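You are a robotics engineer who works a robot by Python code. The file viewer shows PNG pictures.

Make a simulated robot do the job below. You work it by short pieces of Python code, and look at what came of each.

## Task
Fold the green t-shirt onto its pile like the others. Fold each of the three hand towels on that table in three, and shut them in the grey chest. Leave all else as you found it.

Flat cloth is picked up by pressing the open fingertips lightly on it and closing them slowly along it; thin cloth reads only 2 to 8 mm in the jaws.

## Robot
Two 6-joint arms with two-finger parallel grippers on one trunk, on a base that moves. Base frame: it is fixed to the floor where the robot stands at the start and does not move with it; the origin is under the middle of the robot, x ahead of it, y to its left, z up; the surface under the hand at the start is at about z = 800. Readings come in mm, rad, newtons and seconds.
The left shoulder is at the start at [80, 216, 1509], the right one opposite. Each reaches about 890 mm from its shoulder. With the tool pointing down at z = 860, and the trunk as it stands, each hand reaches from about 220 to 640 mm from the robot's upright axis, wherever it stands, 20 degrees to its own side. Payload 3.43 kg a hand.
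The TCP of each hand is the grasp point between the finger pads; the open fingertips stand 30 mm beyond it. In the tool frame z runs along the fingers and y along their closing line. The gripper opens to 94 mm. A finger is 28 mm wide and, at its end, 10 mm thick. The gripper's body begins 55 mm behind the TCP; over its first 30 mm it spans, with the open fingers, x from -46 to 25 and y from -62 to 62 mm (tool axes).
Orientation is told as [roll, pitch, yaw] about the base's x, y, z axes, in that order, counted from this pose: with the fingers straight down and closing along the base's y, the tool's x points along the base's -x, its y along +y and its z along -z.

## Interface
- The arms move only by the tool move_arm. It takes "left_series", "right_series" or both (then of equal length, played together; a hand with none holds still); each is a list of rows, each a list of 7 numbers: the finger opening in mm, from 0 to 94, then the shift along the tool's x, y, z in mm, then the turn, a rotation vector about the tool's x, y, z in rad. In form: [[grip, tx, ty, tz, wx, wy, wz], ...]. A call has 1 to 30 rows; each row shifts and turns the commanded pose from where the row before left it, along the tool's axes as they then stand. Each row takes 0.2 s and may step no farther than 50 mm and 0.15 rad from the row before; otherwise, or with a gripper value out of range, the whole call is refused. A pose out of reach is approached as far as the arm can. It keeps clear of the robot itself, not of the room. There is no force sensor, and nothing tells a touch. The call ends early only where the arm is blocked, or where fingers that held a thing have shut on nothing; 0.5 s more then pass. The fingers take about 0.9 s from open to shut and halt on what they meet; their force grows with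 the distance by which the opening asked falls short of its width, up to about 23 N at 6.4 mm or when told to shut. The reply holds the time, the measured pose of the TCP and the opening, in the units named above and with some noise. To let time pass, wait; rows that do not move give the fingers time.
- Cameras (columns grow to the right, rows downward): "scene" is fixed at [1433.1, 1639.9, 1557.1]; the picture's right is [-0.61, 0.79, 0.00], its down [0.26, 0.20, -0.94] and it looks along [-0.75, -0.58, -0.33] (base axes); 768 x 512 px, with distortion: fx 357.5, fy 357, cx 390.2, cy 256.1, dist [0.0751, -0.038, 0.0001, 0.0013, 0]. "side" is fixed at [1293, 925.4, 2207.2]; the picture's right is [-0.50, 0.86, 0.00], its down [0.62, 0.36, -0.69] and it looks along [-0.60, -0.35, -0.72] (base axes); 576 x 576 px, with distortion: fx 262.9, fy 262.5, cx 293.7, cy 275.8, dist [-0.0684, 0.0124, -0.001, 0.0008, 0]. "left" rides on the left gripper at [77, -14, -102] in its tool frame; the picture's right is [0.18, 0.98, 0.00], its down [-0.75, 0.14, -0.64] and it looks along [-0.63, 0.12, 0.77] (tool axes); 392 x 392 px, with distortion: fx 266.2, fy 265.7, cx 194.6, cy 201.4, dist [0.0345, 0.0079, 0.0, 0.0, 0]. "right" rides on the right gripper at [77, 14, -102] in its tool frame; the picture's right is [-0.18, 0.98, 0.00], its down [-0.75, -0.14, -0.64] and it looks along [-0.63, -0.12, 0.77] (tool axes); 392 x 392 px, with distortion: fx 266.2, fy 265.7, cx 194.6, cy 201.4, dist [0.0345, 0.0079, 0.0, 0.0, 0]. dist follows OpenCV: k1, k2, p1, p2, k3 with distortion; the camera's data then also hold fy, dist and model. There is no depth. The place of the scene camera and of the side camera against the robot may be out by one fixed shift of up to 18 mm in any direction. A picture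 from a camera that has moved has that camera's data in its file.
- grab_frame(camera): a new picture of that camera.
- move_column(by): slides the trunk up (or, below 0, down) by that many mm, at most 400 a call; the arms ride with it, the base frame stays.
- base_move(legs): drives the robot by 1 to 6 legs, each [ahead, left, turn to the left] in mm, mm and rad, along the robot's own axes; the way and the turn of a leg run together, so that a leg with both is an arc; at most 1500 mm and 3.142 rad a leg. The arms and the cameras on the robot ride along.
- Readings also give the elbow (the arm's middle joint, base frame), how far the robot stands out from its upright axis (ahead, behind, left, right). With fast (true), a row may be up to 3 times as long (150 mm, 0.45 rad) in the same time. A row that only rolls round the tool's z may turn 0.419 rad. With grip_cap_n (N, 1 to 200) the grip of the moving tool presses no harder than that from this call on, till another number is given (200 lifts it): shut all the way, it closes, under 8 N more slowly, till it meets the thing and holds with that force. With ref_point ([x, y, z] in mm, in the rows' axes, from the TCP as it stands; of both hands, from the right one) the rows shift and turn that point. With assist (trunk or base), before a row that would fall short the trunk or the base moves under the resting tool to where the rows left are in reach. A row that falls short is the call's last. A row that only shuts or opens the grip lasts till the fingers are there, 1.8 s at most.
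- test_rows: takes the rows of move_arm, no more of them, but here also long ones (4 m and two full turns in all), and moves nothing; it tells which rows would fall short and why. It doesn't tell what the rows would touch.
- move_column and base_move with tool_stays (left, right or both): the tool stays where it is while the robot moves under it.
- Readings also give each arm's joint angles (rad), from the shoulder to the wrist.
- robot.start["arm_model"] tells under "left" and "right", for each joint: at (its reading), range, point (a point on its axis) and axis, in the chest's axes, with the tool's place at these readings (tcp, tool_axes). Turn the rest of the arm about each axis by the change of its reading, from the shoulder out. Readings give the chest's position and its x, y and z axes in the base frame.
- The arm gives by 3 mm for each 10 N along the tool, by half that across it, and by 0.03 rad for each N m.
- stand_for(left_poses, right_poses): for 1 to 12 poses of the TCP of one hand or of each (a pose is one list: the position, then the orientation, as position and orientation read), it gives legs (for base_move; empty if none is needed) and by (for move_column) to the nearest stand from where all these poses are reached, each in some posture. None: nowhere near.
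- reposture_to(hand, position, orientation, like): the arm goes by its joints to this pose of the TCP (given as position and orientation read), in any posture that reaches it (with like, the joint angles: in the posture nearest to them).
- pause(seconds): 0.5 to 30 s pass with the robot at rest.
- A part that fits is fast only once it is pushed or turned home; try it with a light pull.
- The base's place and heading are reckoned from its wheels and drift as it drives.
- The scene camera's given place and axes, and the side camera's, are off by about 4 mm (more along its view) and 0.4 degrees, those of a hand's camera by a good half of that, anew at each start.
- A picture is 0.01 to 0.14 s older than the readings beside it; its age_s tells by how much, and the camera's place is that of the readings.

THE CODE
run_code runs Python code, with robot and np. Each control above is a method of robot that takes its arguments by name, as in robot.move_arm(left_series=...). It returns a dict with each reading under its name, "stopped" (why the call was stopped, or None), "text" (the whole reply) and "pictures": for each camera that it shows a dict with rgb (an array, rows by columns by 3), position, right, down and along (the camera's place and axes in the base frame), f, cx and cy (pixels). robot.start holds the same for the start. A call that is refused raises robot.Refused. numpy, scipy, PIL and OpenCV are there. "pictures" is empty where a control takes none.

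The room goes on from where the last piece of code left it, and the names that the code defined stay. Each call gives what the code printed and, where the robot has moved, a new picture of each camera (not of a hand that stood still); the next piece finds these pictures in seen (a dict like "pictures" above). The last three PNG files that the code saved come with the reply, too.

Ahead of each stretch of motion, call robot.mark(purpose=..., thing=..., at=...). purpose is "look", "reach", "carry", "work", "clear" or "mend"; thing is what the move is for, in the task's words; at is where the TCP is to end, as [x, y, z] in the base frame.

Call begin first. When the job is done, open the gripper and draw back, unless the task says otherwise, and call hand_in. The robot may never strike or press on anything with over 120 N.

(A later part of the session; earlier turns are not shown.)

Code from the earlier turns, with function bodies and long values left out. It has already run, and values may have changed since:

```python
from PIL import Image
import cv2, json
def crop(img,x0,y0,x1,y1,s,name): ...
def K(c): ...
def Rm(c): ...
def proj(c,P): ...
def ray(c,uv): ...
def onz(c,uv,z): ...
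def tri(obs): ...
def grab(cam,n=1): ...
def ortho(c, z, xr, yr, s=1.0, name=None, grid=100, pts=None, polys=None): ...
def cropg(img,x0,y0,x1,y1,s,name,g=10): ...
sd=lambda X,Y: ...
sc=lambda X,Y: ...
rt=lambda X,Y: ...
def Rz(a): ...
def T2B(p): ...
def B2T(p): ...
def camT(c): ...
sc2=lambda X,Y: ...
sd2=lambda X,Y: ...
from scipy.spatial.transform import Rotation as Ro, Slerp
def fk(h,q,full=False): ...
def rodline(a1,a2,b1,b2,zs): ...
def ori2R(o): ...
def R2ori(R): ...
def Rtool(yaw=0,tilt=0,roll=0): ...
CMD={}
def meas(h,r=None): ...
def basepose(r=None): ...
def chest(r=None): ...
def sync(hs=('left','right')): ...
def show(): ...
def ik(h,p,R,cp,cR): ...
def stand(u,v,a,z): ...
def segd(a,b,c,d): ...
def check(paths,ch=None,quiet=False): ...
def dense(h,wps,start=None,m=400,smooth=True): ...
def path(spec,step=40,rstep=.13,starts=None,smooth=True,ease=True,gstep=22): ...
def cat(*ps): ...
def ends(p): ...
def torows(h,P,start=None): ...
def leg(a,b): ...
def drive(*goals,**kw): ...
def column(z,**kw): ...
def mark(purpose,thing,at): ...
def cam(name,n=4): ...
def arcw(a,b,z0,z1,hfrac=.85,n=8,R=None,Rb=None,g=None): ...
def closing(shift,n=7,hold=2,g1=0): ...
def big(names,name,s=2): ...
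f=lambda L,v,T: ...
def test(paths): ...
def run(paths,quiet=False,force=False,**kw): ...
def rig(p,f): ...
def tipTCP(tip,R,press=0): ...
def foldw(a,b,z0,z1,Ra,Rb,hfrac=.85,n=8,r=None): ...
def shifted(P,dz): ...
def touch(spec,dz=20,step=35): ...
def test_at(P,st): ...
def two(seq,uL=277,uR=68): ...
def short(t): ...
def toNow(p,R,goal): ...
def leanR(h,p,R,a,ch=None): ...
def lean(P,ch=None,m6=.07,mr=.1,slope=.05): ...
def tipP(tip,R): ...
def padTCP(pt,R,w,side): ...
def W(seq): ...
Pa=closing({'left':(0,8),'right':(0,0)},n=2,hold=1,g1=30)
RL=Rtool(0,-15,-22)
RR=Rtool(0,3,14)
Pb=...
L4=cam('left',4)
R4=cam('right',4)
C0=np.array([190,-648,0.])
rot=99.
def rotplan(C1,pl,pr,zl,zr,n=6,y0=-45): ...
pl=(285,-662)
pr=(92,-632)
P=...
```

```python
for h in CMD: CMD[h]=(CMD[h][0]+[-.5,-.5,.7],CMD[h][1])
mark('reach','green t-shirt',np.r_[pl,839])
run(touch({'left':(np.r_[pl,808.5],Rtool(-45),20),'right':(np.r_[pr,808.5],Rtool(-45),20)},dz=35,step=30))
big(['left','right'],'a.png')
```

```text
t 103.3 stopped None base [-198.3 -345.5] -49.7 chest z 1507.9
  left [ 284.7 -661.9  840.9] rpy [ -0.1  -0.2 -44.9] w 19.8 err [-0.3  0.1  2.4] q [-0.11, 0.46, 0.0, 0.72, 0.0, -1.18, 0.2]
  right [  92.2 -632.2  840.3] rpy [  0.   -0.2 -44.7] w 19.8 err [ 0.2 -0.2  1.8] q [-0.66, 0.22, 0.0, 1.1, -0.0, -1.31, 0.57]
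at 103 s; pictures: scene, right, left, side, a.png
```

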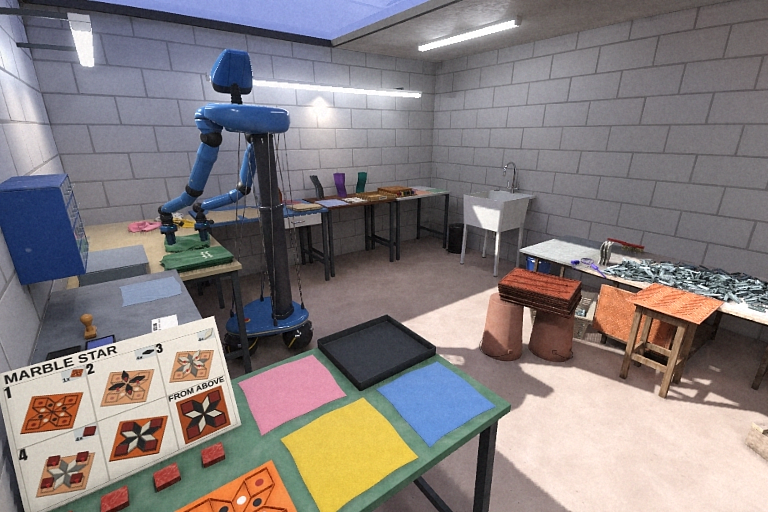

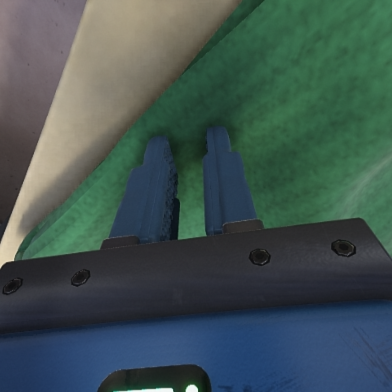

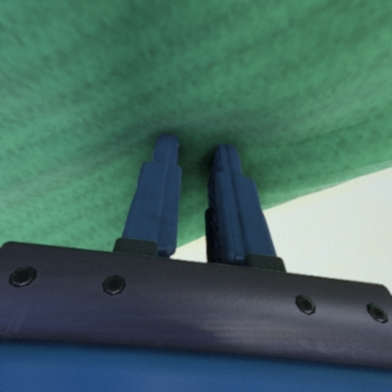

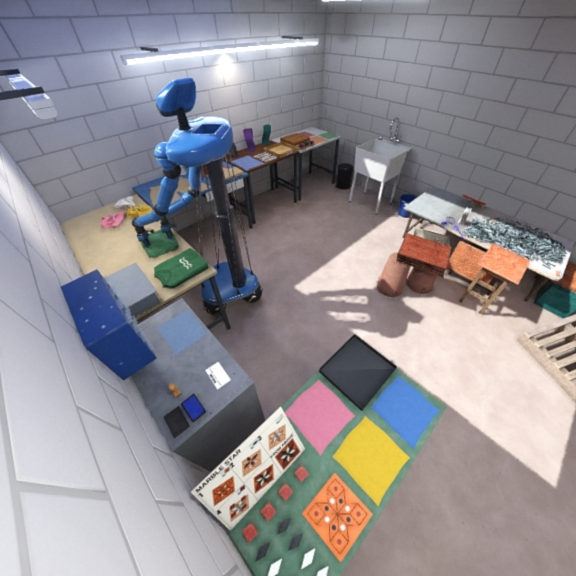

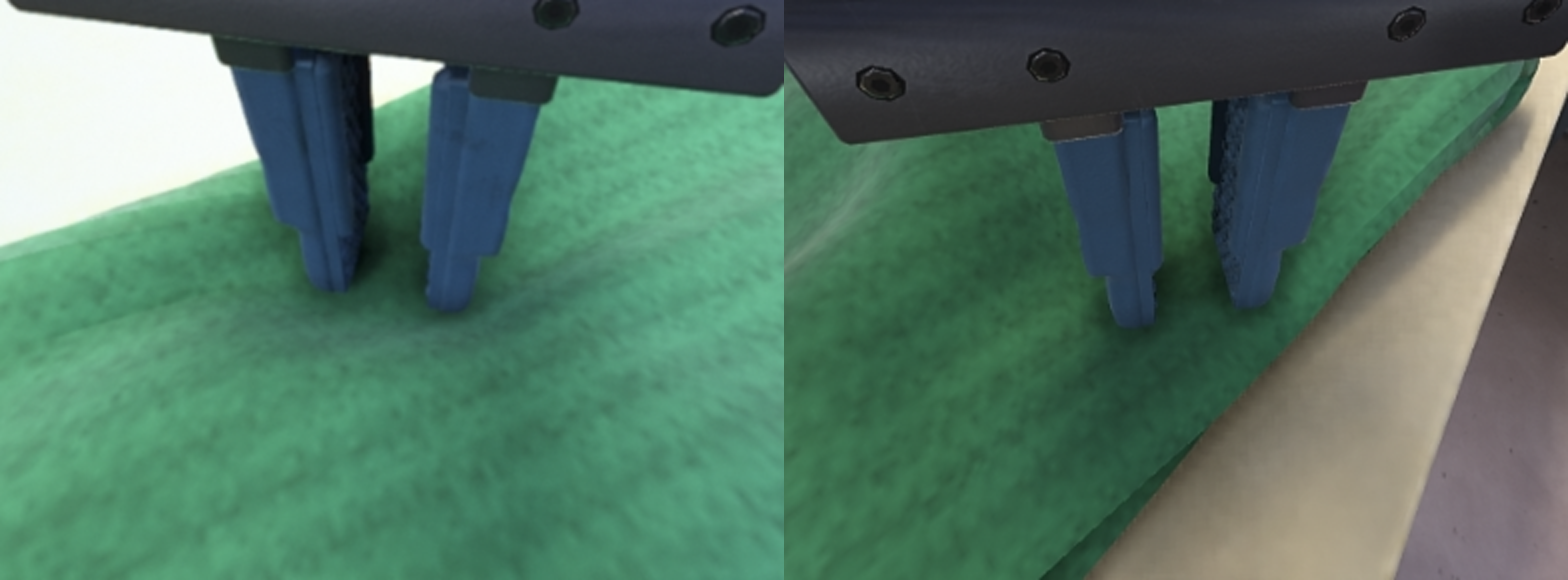

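```python
P=path(rotplan((150,-615,0),pl,pr,838.5,838.2),step=20,rstep=.09)
mark('work','green t-shirt',P['left'][-1][0])
print(check(P)); run(P)
big(['left','right'],'a.png')
ortho(cam('side',8),812,(-100,450),(-950,-300),1.3,'c.png',50)
cropg(grab('scene',16)['rgb'],140,200,240,280,10,'b.png')
```

```text
left 21 rows {'reach': (0.19, 0)} elbow z 1144
right 21 rows {'reach': (0.02, 14)} elbow z 1164
arm gap 128 at 4
{'left': 0.19, 'right': 0.02, 'gap': np.float64(128.47609176148282)}
t 108.1 stopped None base [-198.3 -345.5] -49.7 chest z 1507.7
  left [ 149.5 -519.7  840. ] rpy [-0.4  0.1 54.1] w 19.5 err [ 0.6 -0.8  1.5] q [-0.23, -0.16, 0.0, 1.53, -0.0, -1.37, 2.05]
  right [ 150.6 -714.3  839.4] rpy [-0.4  0.  53.9] w 19.8 err [1.1 0.  1.2] q [-0.52, 0.55, 0.0, 0.57, -0.0, -1.11, -1.29]
at 108 s; pictures: scene, right, left, side, a.png, c.png, b.png
```

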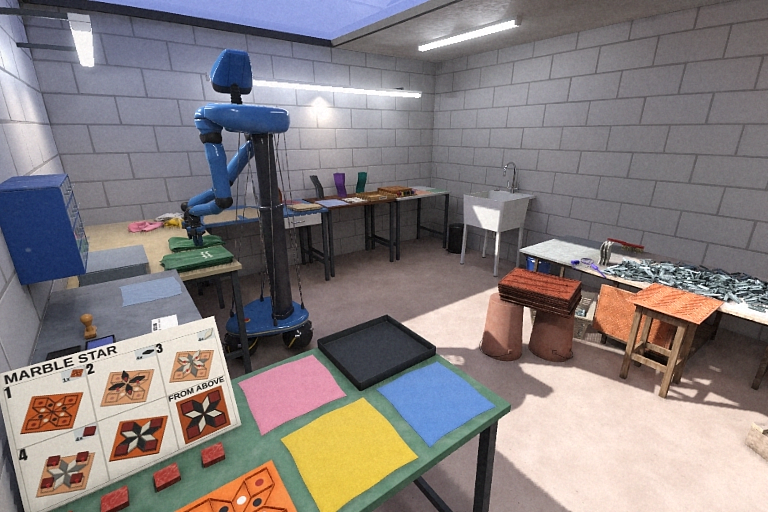

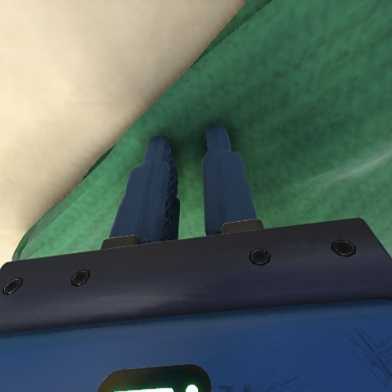

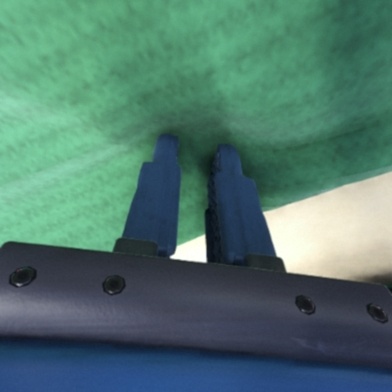

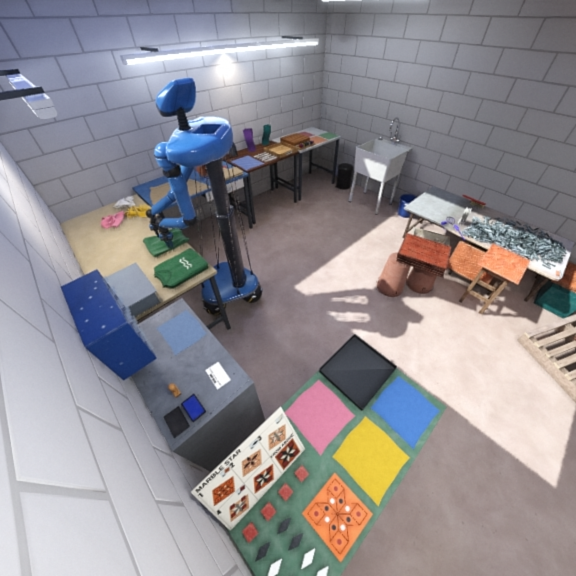

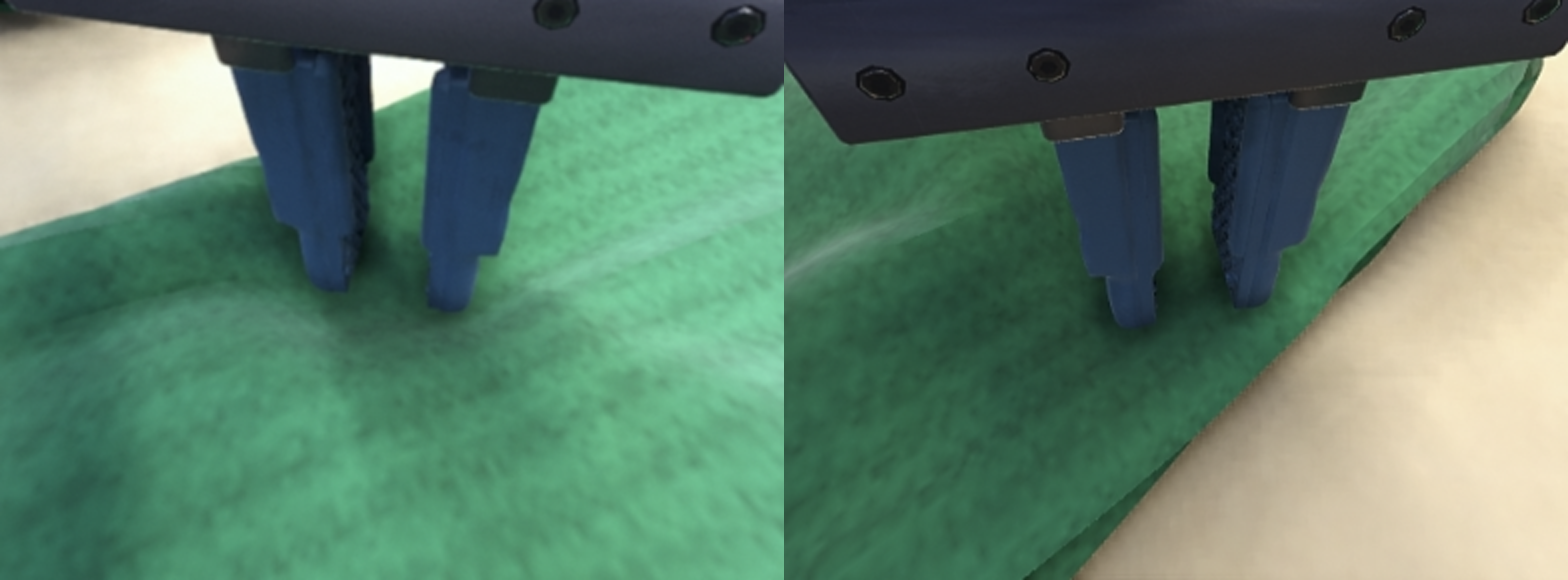

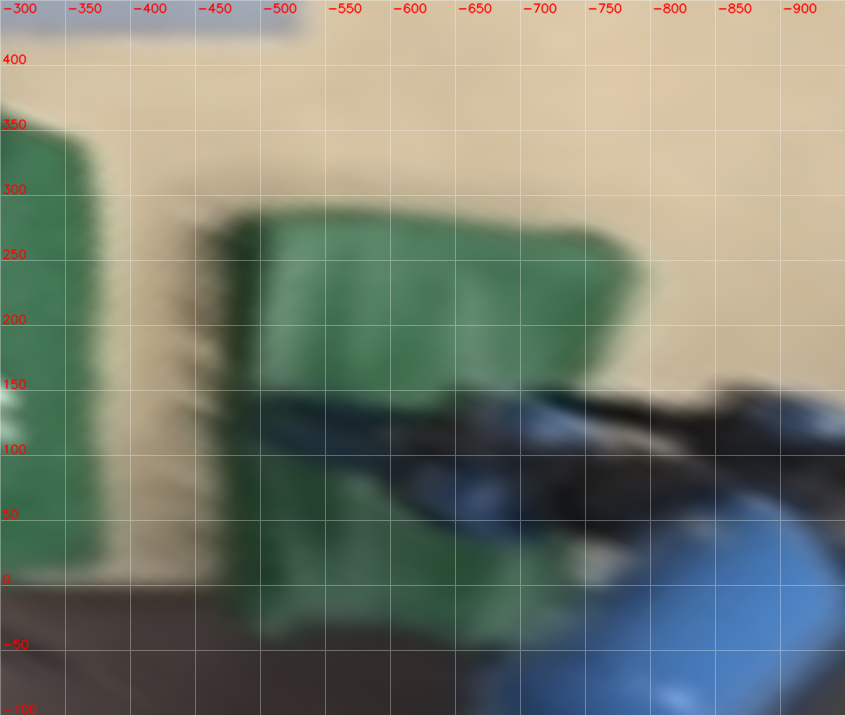

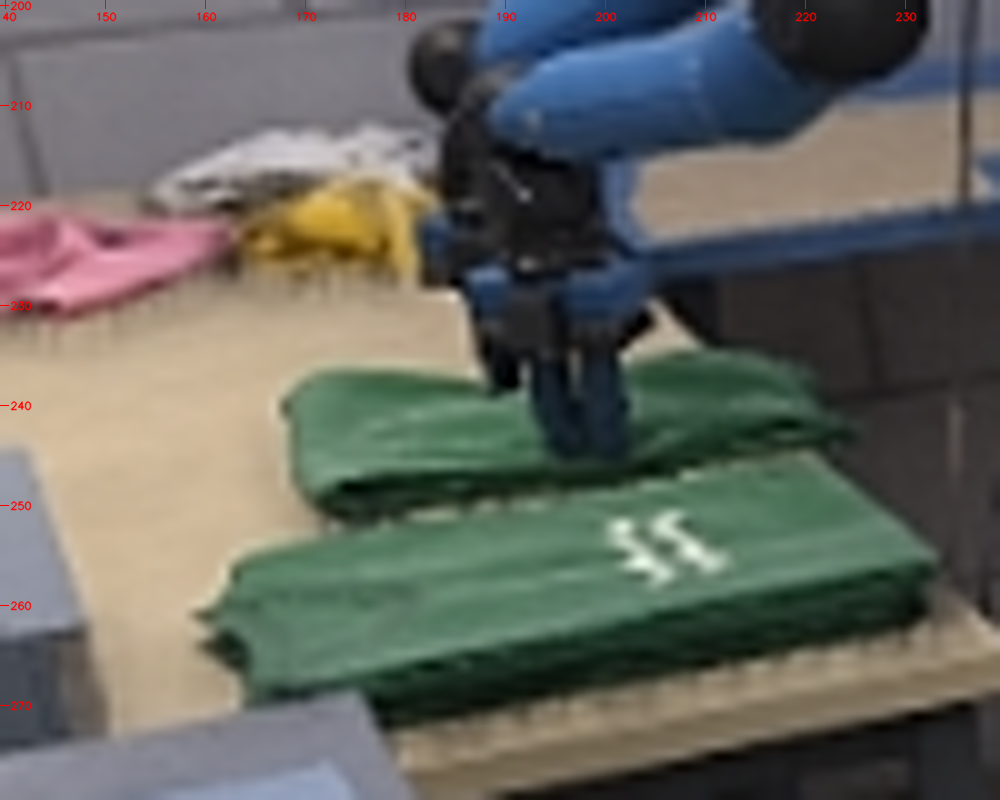

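```python
def Rc(t,yaw=90): return Rtool(yaw,0,-t if yaw>0 else t)
def pair(seq,vl,vr,g=0): return {'left':[(tipP((u,vl,z),Rc(t)),Rc(t),g) for u,z,t in seq],'right':[(tipP((u,vr,z),Rc(t)),Rc(t),g) for u,z,t in seq]}
for ub,H in ((-520,1400),(-490,1400),(-520,1430)):
    P=pair([(-40,950,50),(-60,880,70),(-55,812,82),(11,812,82),(25,900,72),(40,1000,62),(45,1100,56),(35,1190,55),(130,1130,48),(235,1060,36)],-520,-712)
    st=stand(ub,-616,0,H); print(ub,H,check(P,st),short(test_at(P,st)))
    for h in P: print([np.round(ik(h,p,R,*st)[0],1).tolist() for p,R,g in P[h][::3]])
for ub in (-310,-290):
    P=pair([(235,1060,36),(290,970,20),(320,900,6),(330,860,-5)],-110,-302); st=stand(ub,-206,0,1400); print(ub,check(P,st),short(test_at(P,st)))
```

```text
left 10 rows {'q4': (0.16, 7), 'q6': (0.27, 7), 'q7': (0.04, 1)} elbow z 1036
right 10 rows {'q4': (0.16, 7), 'q6': (0.27, 7)} elbow z 1036
arm gap 116 at 0
-520 1400 {'left': 0.04, 'right': 0.16, 'gap': np.float64(115.85506762422986)} L:3, 4, 5 joint 6 at its end (1 is at the shoulder)
[[-0.5, -0.3, 2.2, -0.4, 1.1, 2.1], [-0.5, -0.1, 1.2, -2.2, 0.6, -2.4], [-0.4, 0.1, 2.3, -0.3, 1.4, 1.9], [-0.2, 0.7, 1.4, -0.1, 1.4, 1.8]]
[[0.5, -0.3, 2.2, 0.4, 1.1, 1.0], [0.5, -0.1, 1.2, 2.2, 0.6, -0.8], [0.4, 0.1, 2.3, 0.3, 1.4, 1.3], [0.2, 0.7, 1.4, 0.1, 1.4, 1.4]]
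left 10 rows {'q4': (0.07, 7), 'q6': (0.23, 7), 'q7': (-0.05, 1)} elbow z 1037
right 10 rows {'q4': (0.07, 7), 'q6': (0.23, 7)} elbow z 1037
arm gap 116 at 0
-490 1400 {'left': -0.05, 'right': 0.07, 'gap': np.float64(115.85506762422986)} L:2, 3, 4, 5 joint 6 at its end (1 is at the shoulder)
[[-0.6, -0.4, 2.2, -0.5, 1.1, 2.2], [-0.6, -0.2, 1.2, -2.1, 0.7, -2.4], [-0.4, -0.0, 2.4, -0.4, 1.4, 1.9], [-0.2, 0.6, 1.5, -0.1, 1.5, 1.8]]
[[0.6, -0.4, 2.2, 0.5, 1.1, 1.0], [0.6, -0.2, 1.2, 2.1, 0.7, -0.7], [0.4, -0.0, 2.4, 0.4, 1.4, 1.3], [0.2, 0.6, 1.5, 0.1, 1.5, 1.4]]
left 10 rows {'q4': (0.19, 7), 'q7': (-0.11, 1)} elbow z 1066
right 10 rows {'q4': (0.19, 7)} elbow z 1066
arm gap 116 at 0
-520 1430 {'left': -0.11, 'right': 0.19, 'gap': np.float64(115.85506762422986)} L:2, 3, 4, 5 joint 6 at its end (1 is at the shoulder)
[[-0.5, -0.3, 2.1, -0.4, 1.0, 2.2], [-0.5, -0.1, 1.0, -2.3, 0.7, -2.2], [-0.4, 0.0, 2.2, -0.3, 1.3, 1.9], [-0.2, 0.6, 1.3, -0.1, 1.4, 1.8]]
[[0.5, -0.3, 2.1, 0.4, 1.0, 1.0], [0.5, -0.1, 1.0, 2.3, 0.7, -0.9], [0.4, 0.0, 2.2, 0.3, 1.3, 1.3], [0.2, 0.6, 1.3, 0.1, 1.4, 1.4]]
left 4 rows {'reach': (0.17, 3), 'q6': (0.25, 0)} elbow z 1050
right 4 rows {'reach': (0.17, 3), 'q6': (0.25, 0)} elbow z 1050
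arm gap 116 at 0
-310 {'left': 0.17, 'right': 0.17, 'gap': np.float64(115.85506762422986)} ok
left 4 rows {'q6': (0.23, 0)} elbow z 1046
right 4 rows {'q6': (0.23, 0)} elbow z 1046
arm gap 116 at 0
-290 {'left': 0.23, 'right': 0.23, 'gap': np.float64(115.85506762422986)} ok
at 108 s; pictures: scene, side
```

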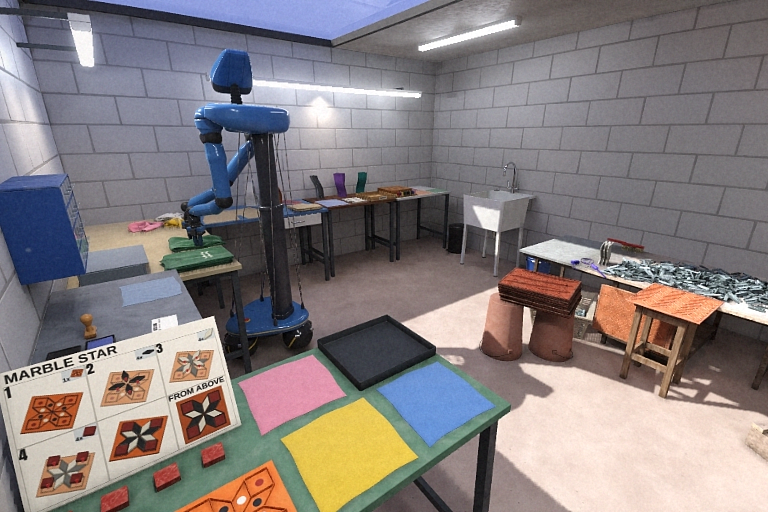

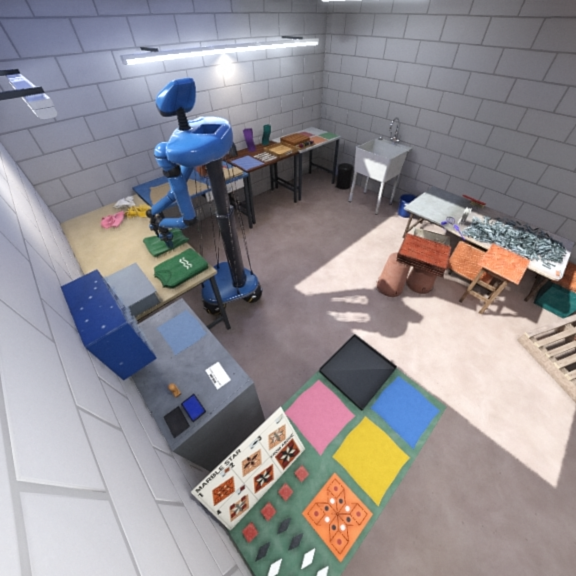

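```python
for ub,H,t in ((-540,1400,62),(-540,1380,68),(-560,1380,68)):
    P=pair([(-40,950,45),(-55,880,t-8),(-50,808,t),(11,806,t),(25,900,t-2),(40,1000,58),(45,1100,56),(35,1185,55),(130,1130,48),(200,1085,42)],-520,-712)
    st=stand(ub,-616,0,H); print(ub,H,t,check(P,st),short(test_at(P,st)))
    print([np.round(ik('left',p,R,*st)[0],1).tolist() for p,R,g in P['left'][:5]])
```

```text
left 10 rows {'q4': (0.22, 7), 'q7': (0.15, 2)} elbow z 1036
right 10 rows {'q4': (0.22, 7)} elbow z 1036
arm gap 116 at 1
-540 1400 62 {'left': 0.15, 'right': 0.22, 'gap': np.float64(115.85506762422986)} ok
[[-0.4, -0.2, 2.1, -0.3, 1.2, 2.0], [-0.5, -0.3, 1.9, -0.6, 0.8, 2.3], [-0.5, -0.3, 1.6, -1.1, 0.5, 2.8], [-0.4, -0.1, 1.4, -1.0, 0.5, 2.7], [-0.4, -0.1, 1.8, -0.6, 0.7, 2.2]]
left 10 rows {'q4': (0.21, 7), 'q6': (0.25, 7), 'q7': (-0.06, 2)} elbow z 1016
right 10 rows {'q4': (0.21, 7), 'q6': (0.25, 7)} elbow z 1016
arm gap 116 at 1
-540 1380 68 {'left': -0.06, 'right': 0.21, 'gap': np.float64(115.85506762422986)} L:3 joint 6 at its end (1 is at the shoulder)
[[-0.4, -0.2, 2.2, -0.3, 1.3, 2.0], [-0.5, -0.3, 1.9, -0.7, 0.8, 2.4], [-0.6, -0.3, 1.6, -1.3, 0.5, 3.1], [-0.4, -0.1, 1.4, -1.2, 0.4, 3.0], [-0.4, -0.2, 1.8, -0.7, 0.6, 2.3]]
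left 10 rows {'q4': (0.27, 7), 'q6': (0.28, 7), 'q7': (-0.02, 2)} elbow z 1016
right 10 rows {'q4': (0.27, 7), 'q6': (0.28, 7)} elbow z 1016
arm gap 116 at 1
-560 1380 68 {'left': -0.02, 'right': 0.27, 'gap': np.float64(115.85506762422986)} ok
[[-0.4, -0.1, 2.1, -0.3, 1.3, 2.0], [-0.5, -0.3, 1.9, -0.7, 0.7, 2.4], [-0.5, -0.2, 1.5, -1.3, 0.5, 3.0], [-0.4, -0.1, 1.4, -1.2, 0.4, 2.9], [-0.4, -0.1, 1.7, -0.7, 0.6, 2.3]]
at 108 s; pictures: scene, side
```

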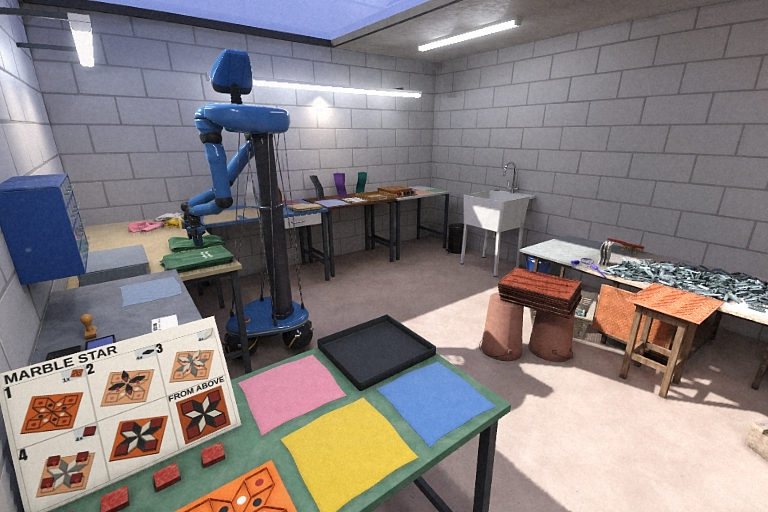

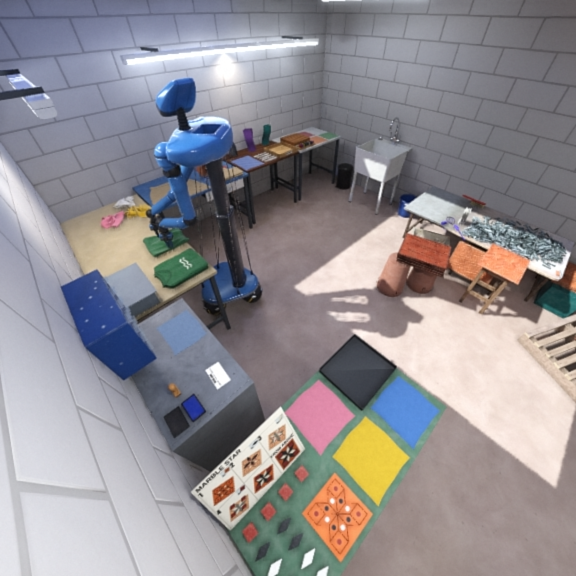

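```python
goal=(-540,-616,0)
tl=toNow(tipP((-55,-520,1010),Rc(48)),Rc(48),goal); tr=toNow(tipP((-55,-712,1010),Rc(48)),Rc(48),goal)
mark('reach','green t-shirt',(-80,-520,920))
P=path({'left':[((151,-521,880),None,22),(tl[0],tl[1],90)],'right':[((150,-713,880),None,22),(tr[0],tr[1],90)]})
print(check(P)); run(P)
drive(goal)
column(1400)
big(['left','right'],'a.png')
ortho(cam('side',8),812,(-100,450),(-950,-300),1.3,'c.png',50)
```

```text
left 9 rows {} elbow z 1145
right 9 rows {'reach': (0.23, 0)} elbow z 1144
arm gap 91 at 5
{'left': 0.5, 'right': 0.23, 'gap': np.float64(91.41883994792745)}
left 9 rows {} elbow z 1145
right 9 rows {'reach': (0.23, 0)} elbow z 1144
arm gap 91 at 5
Traceback (most recent call last):
  File "code53", line 6, in <module>
    print(check(P)); run(P)
                     ~~~^^^
  File "code24", line 11, in run
    return _run(paths,quiet,force,**kw)
  File "code15", line 5, in run
    check(paths); raise RuntimeError('not run: margins '+str(c))
                  ^^^^^^^^^^^^^^^^^^^^^^^^^^^^^^^^^^^^^^^^^^^^^^
RuntimeError: not run: margins {'left': 0.5, 'right': 0.23, 'gap': np.float64(91.41883994792745)}
at 108 s; pictures: scene, side
```

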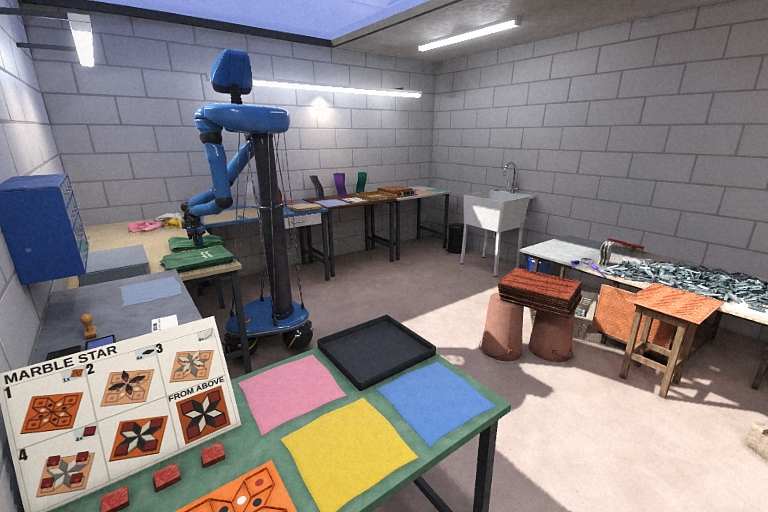

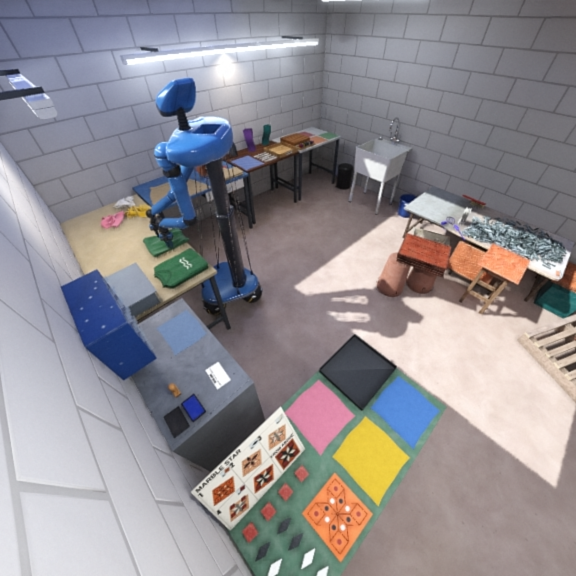

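```python
mid=lambda a,b: Slerp([0,1],Ro.from_matrix([a,b]))(.5).as_matrix()
P=path({'left':[((153,-518,880),None,22),((172,-560,965),mid(CMD['left'][1],tl[1]),56),(tl[0],tl[1],90)],'right':[((145,-716,880),None,22),((65,-740,965),mid(CMD['right'][1],tr[1]),56),(tr[0],tr[1],90)]})
print(check(P)); run(P)
drive(goal)
column(1400)
big(['left','right'],'a.png')
ortho(cam('side',8),812,(-100,450),(-950,-300),1.3,'c.png',50)
```

```text
left 9 rows {} elbow z 1145
right 9 rows {'reach': (0.24, 0)} elbow z 1144
arm gap 116 at 8
{'left': 0.52, 'right': 0.24, 'gap': np.float64(115.85264975372297)}
t 110.6 stopped None base [-198.3 -345.5] -49.7 chest z 1507.7
  left [ 173.4 -636.4 1030. ] rpy [-48.    0.2  40.3] w 89.8 err [-0.6  0.  -0.1] q [-0.49, -0.27, 0.0, 2.02, -0.42, -1.01, 2.15]
  right [  27.9 -759.8 1030.8] rpy [-48.    0.1  40.1] w 89.8 err [0.4 0.8 0.7] q [-0.48, -0.27, 0.0, 2.02, -0.42, -1.01, -1.0]
t 114.2 stopped None base [-536.5 -614.9] -0.3 chest z 1507.7
  left [ -75.2 -527.7 1029.6] rpy [-47.9   0.3  89.7] w 89.8 err [0. 0. 0.] q [-0.48, -0.27, 0.0, 2.02, -0.42, -1.01, 2.15]
  right [ -75.6 -719.2 1030.3] rpy [-47.9   0.3  89.5] w 89.8 err [0. 0. 0.] q [-0.48, -0.27, 0.0, 2.02, -0.42, -1.01, -1.0]
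t 116.1 stopped None base [-536.6 -615. ] -0.3 chest z 1400.2
  left [ -75.7 -529.1  922.9] rpy [-48.    0.2  89.7] w 89.8 err [0. 0. 0.] q [-0.48, -0.27, 0.0, 2.02, -0.42, -1.01, 2.15]
  right [ -76.  -720.5  923.5] rpy [-48.    0.2  89.5] w 89.8 err [0. 0. 0.] q [-0.48, -0.27, 0.0, 2.02, -0.42, -1.01, -1.0]
at 116 s; pictures: scene, right, left, side, a.png, c.png
```

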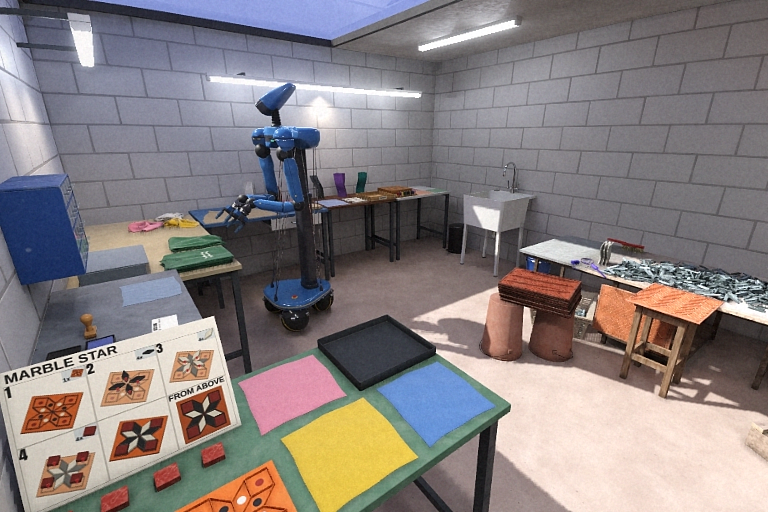

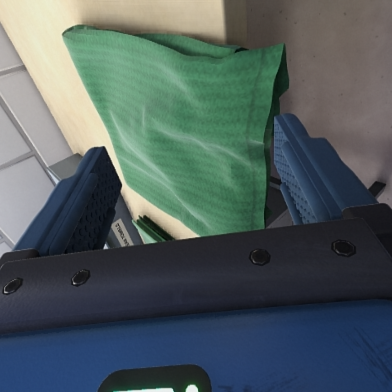

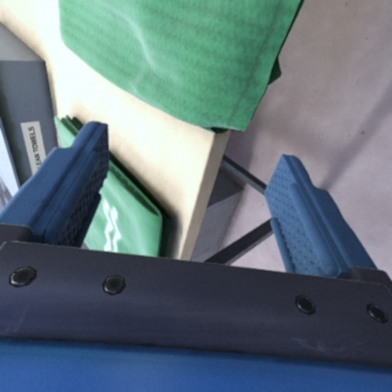

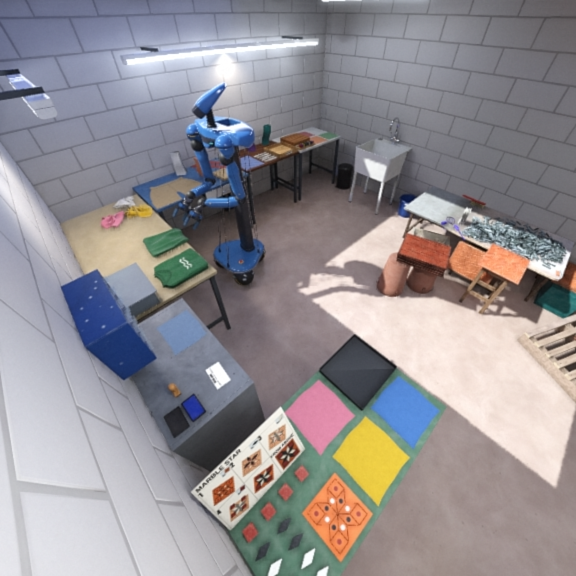

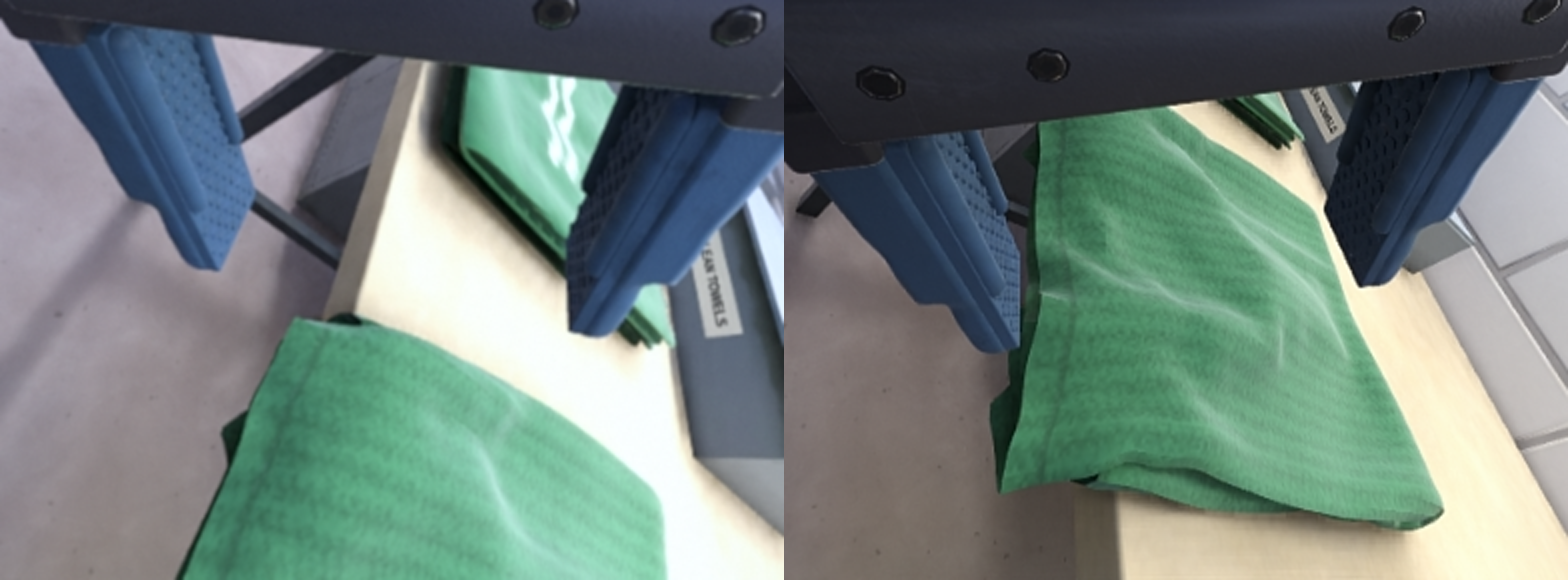

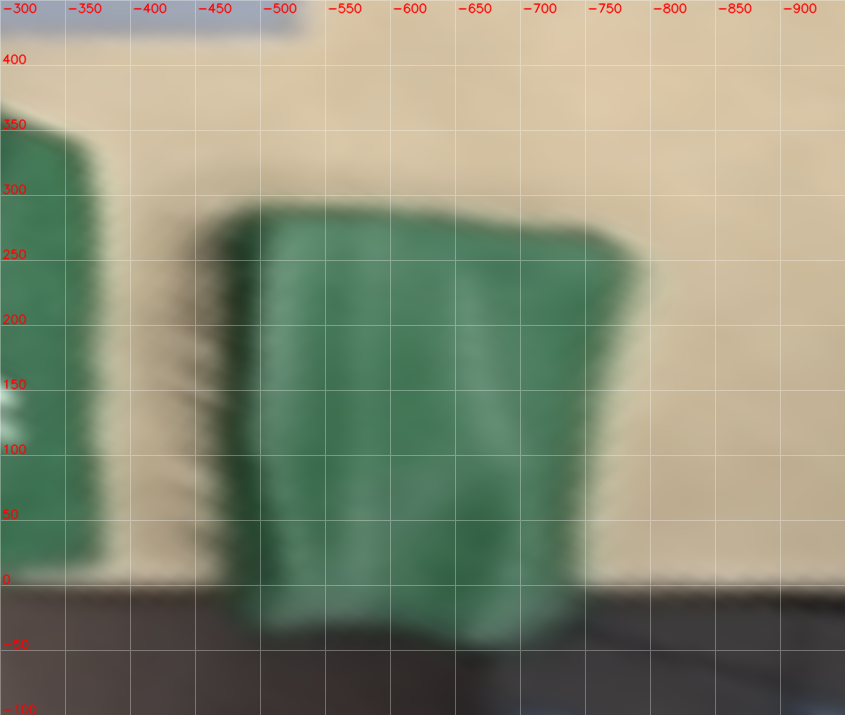

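```python
L4=cam('left',8);R4=cam('right',8)
ortho(R4,800,(-100,150),(-820,-420),2.6,'a.png',20)
ortho(L4,800,(-100,450),(-620,-50),1.7,'b.png',25)
a=cv2.resize(R4['rgb'][20:240,200:320],None,fx=4,fy=4,interpolation=cv2.INTER_CUBIC); b=cv2.resize(L4['rgb'][0:220,190:310],None,fx=4,fy=4,interpolation=cv2.INTER_CUBIC)
g=lambda im:(np.clip(im/200.,0,1)**.7*255).astype(np.uint8)
Image.fromarray(np.hstack([g(a),g(b)])).save('c.png')
```

```text
at 116 s; pictures: a.png, b.png, c.png
```

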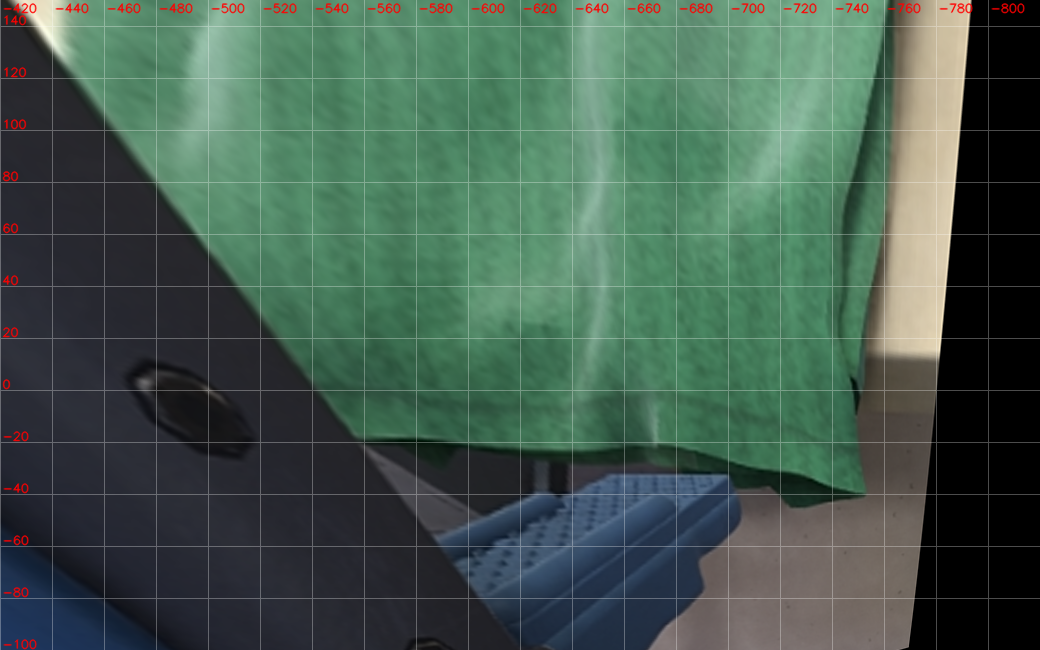

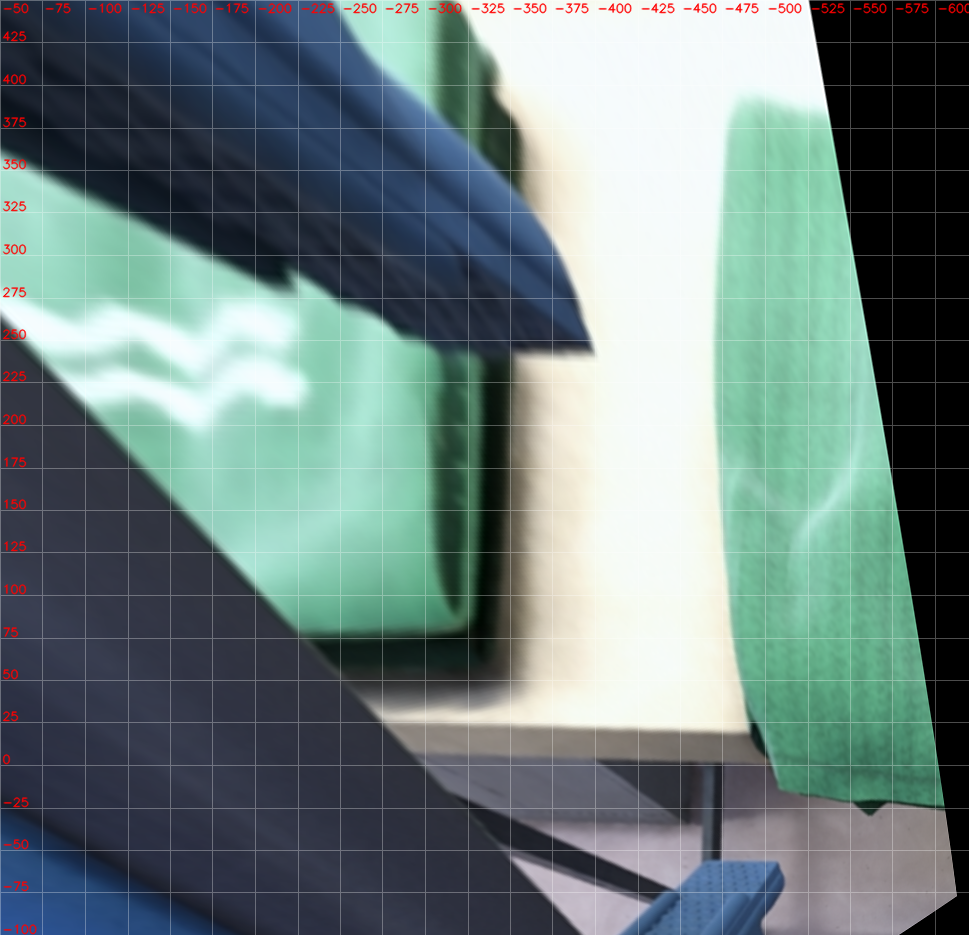

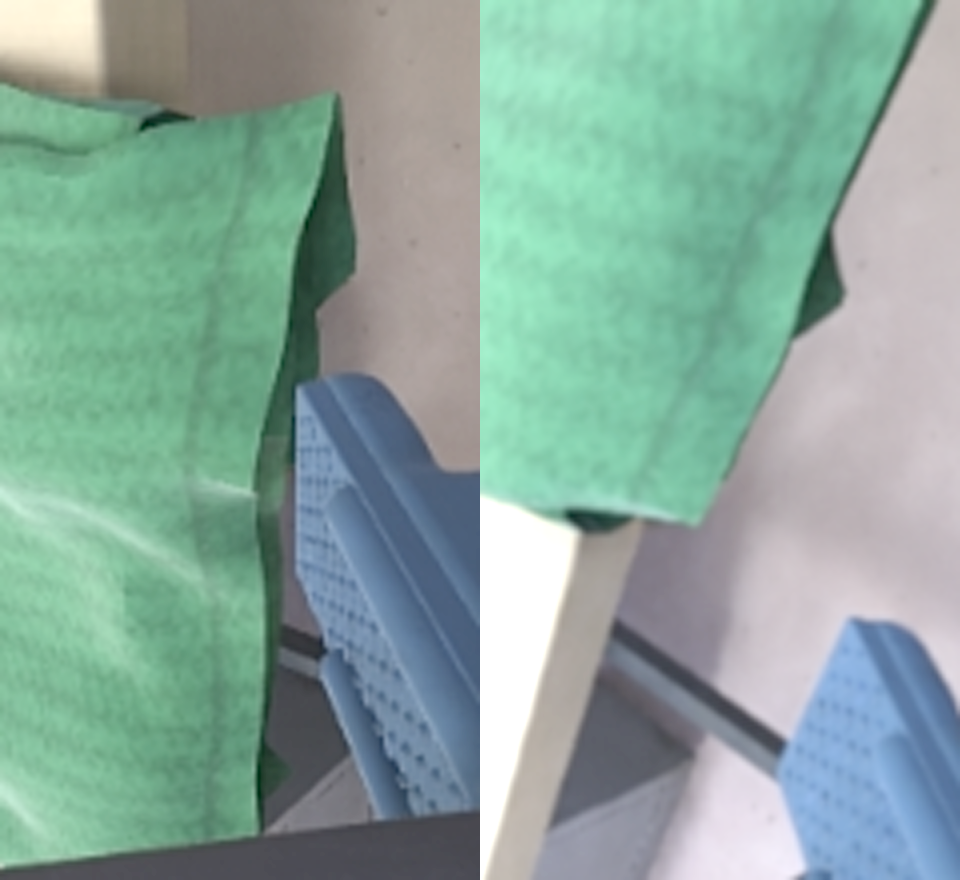

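```python
def up(u,v,z,t,w): return (padTCP((u,v,z),Rc(t),w,-1),Rc(t),w)
vl,vr=-516,-738
Pa=path({'left':[up(-45,vl,880,58,94),up(-28,vl,840,62,94),up(10,vl,836,62,94),up(44,vl,832,62,94)],'right':[up(-50,vr,880,58,94),up(-36,vr,842,62,94),up(-5,vr,838,62,94),up(27,vr,834,62,94)]},step=30)
Pb=path({'left':[up(44,vl,809,62,94)],'right':[up(27,vr,809,62,94)]},step=9,starts=ends(Pa))
mark('reach','green t-shirt',Pb['left'][-1][0])
P=cat(Pa,Pb); print(check(P)); run(P)
big(['left','right'],'a.png')
```

```text
left 12 rows {'q7': (0.01, 11)} elbow z 1036
right 12 rows {} elbow z 1036
arm gap 124 at 0
{'left': 0.01, 'right': 0.57, 'gap': np.float64(123.92566966532094)}
t 119.0 stopped None base [-536.7 -615. ] -0.3 chest z 1400.3
  left [  -4.8 -516.6  782.4] rpy [-62.1  -0.1  90.1] w 94.1 err [-0.2 -0.6  0.8] q [-0.38, -0.06, 0.0, 1.23, -1.25, -0.36, 2.99]
  right [ -22.2 -737.7  781.9] rpy [-62.1   0.   89.9] w 94.1 err [-0.6  0.3  0.3] q [-0.38, -0.11, 0.0, 1.28, -1.24, -0.35, -0.17]
at 119 s; pictures: scene, right, left, side, a.png
```

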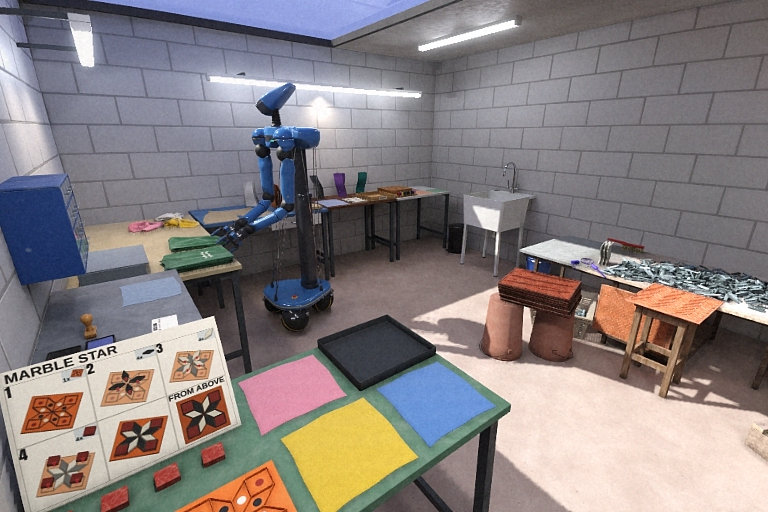

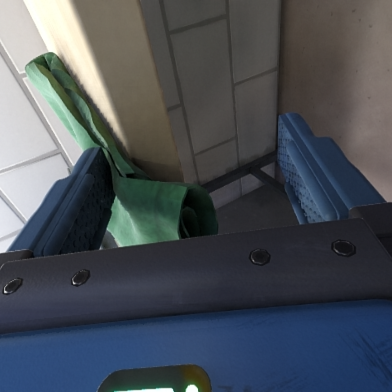

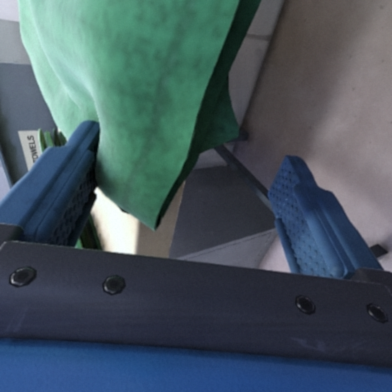

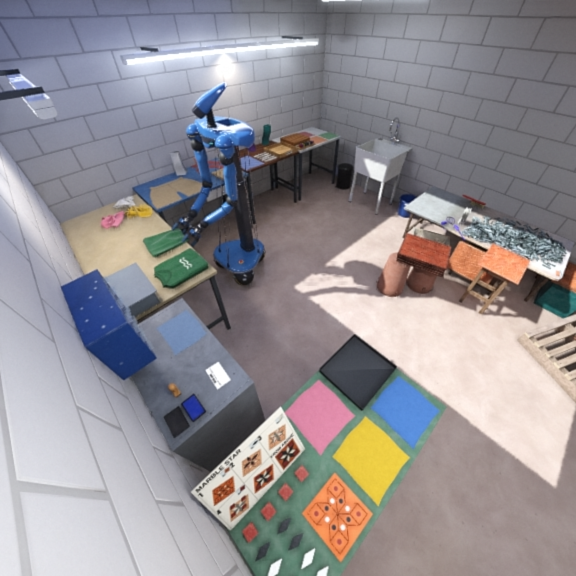

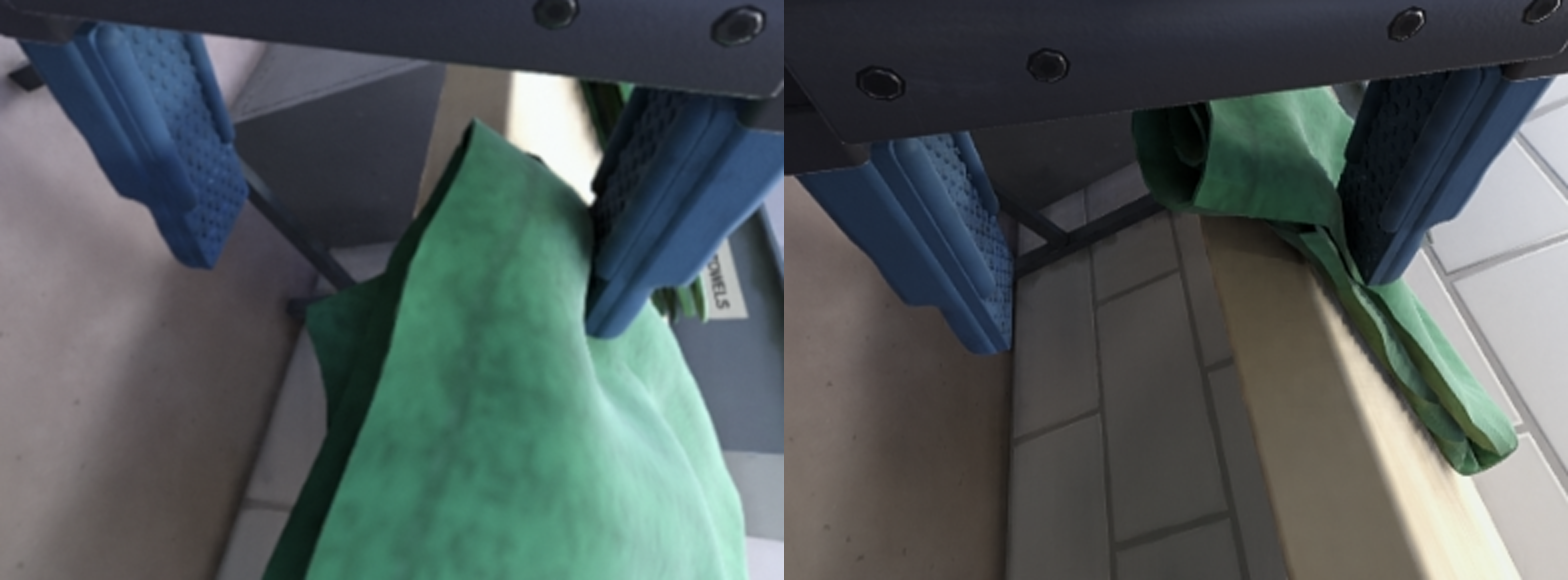

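```python
P=path({'left':[up(38,vl,808.7,60.5,94),up(17,vl,808.7,58,94)],'right':[up(24,vr,808.0,61,94),up(14,vr,808.0,58,94)]},step=8)
mark('work','green t-shirt',P['left'][-1][0])
print(check(P)); run(P)
big(['left','right'],'a.png')
```

```text
left 5 rows {'q7': (0.07, 0)} elbow z 1036
right 5 rows {} elbow z 1036
arm gap 146 at 4
{'left': 0.07, 'right': 0.95, 'gap': np.float64(145.93215160167955)}
t 120.4 stopped None base [-536.6 -615. ] -0.3 chest z 1400.2
  left [ -33.1 -516.5  785.1] rpy [-58.4   0.1  90.1] w 94.1 err [ 0.3 -0.5  0.4] q [-0.41, -0.14, 0.0, 1.36, -1.0, -0.43, 2.76]
  right [ -36.9 -737.5  784.3] rpy [-58.3  -0.1  89.9] w 94.1 err [-0.6  0.5  0.3] q [-0.39, -0.15, 0.0, 1.37, -0.96, -0.4, -0.44]
at 120 s; pictures: scene, right, left, side, a.png
```

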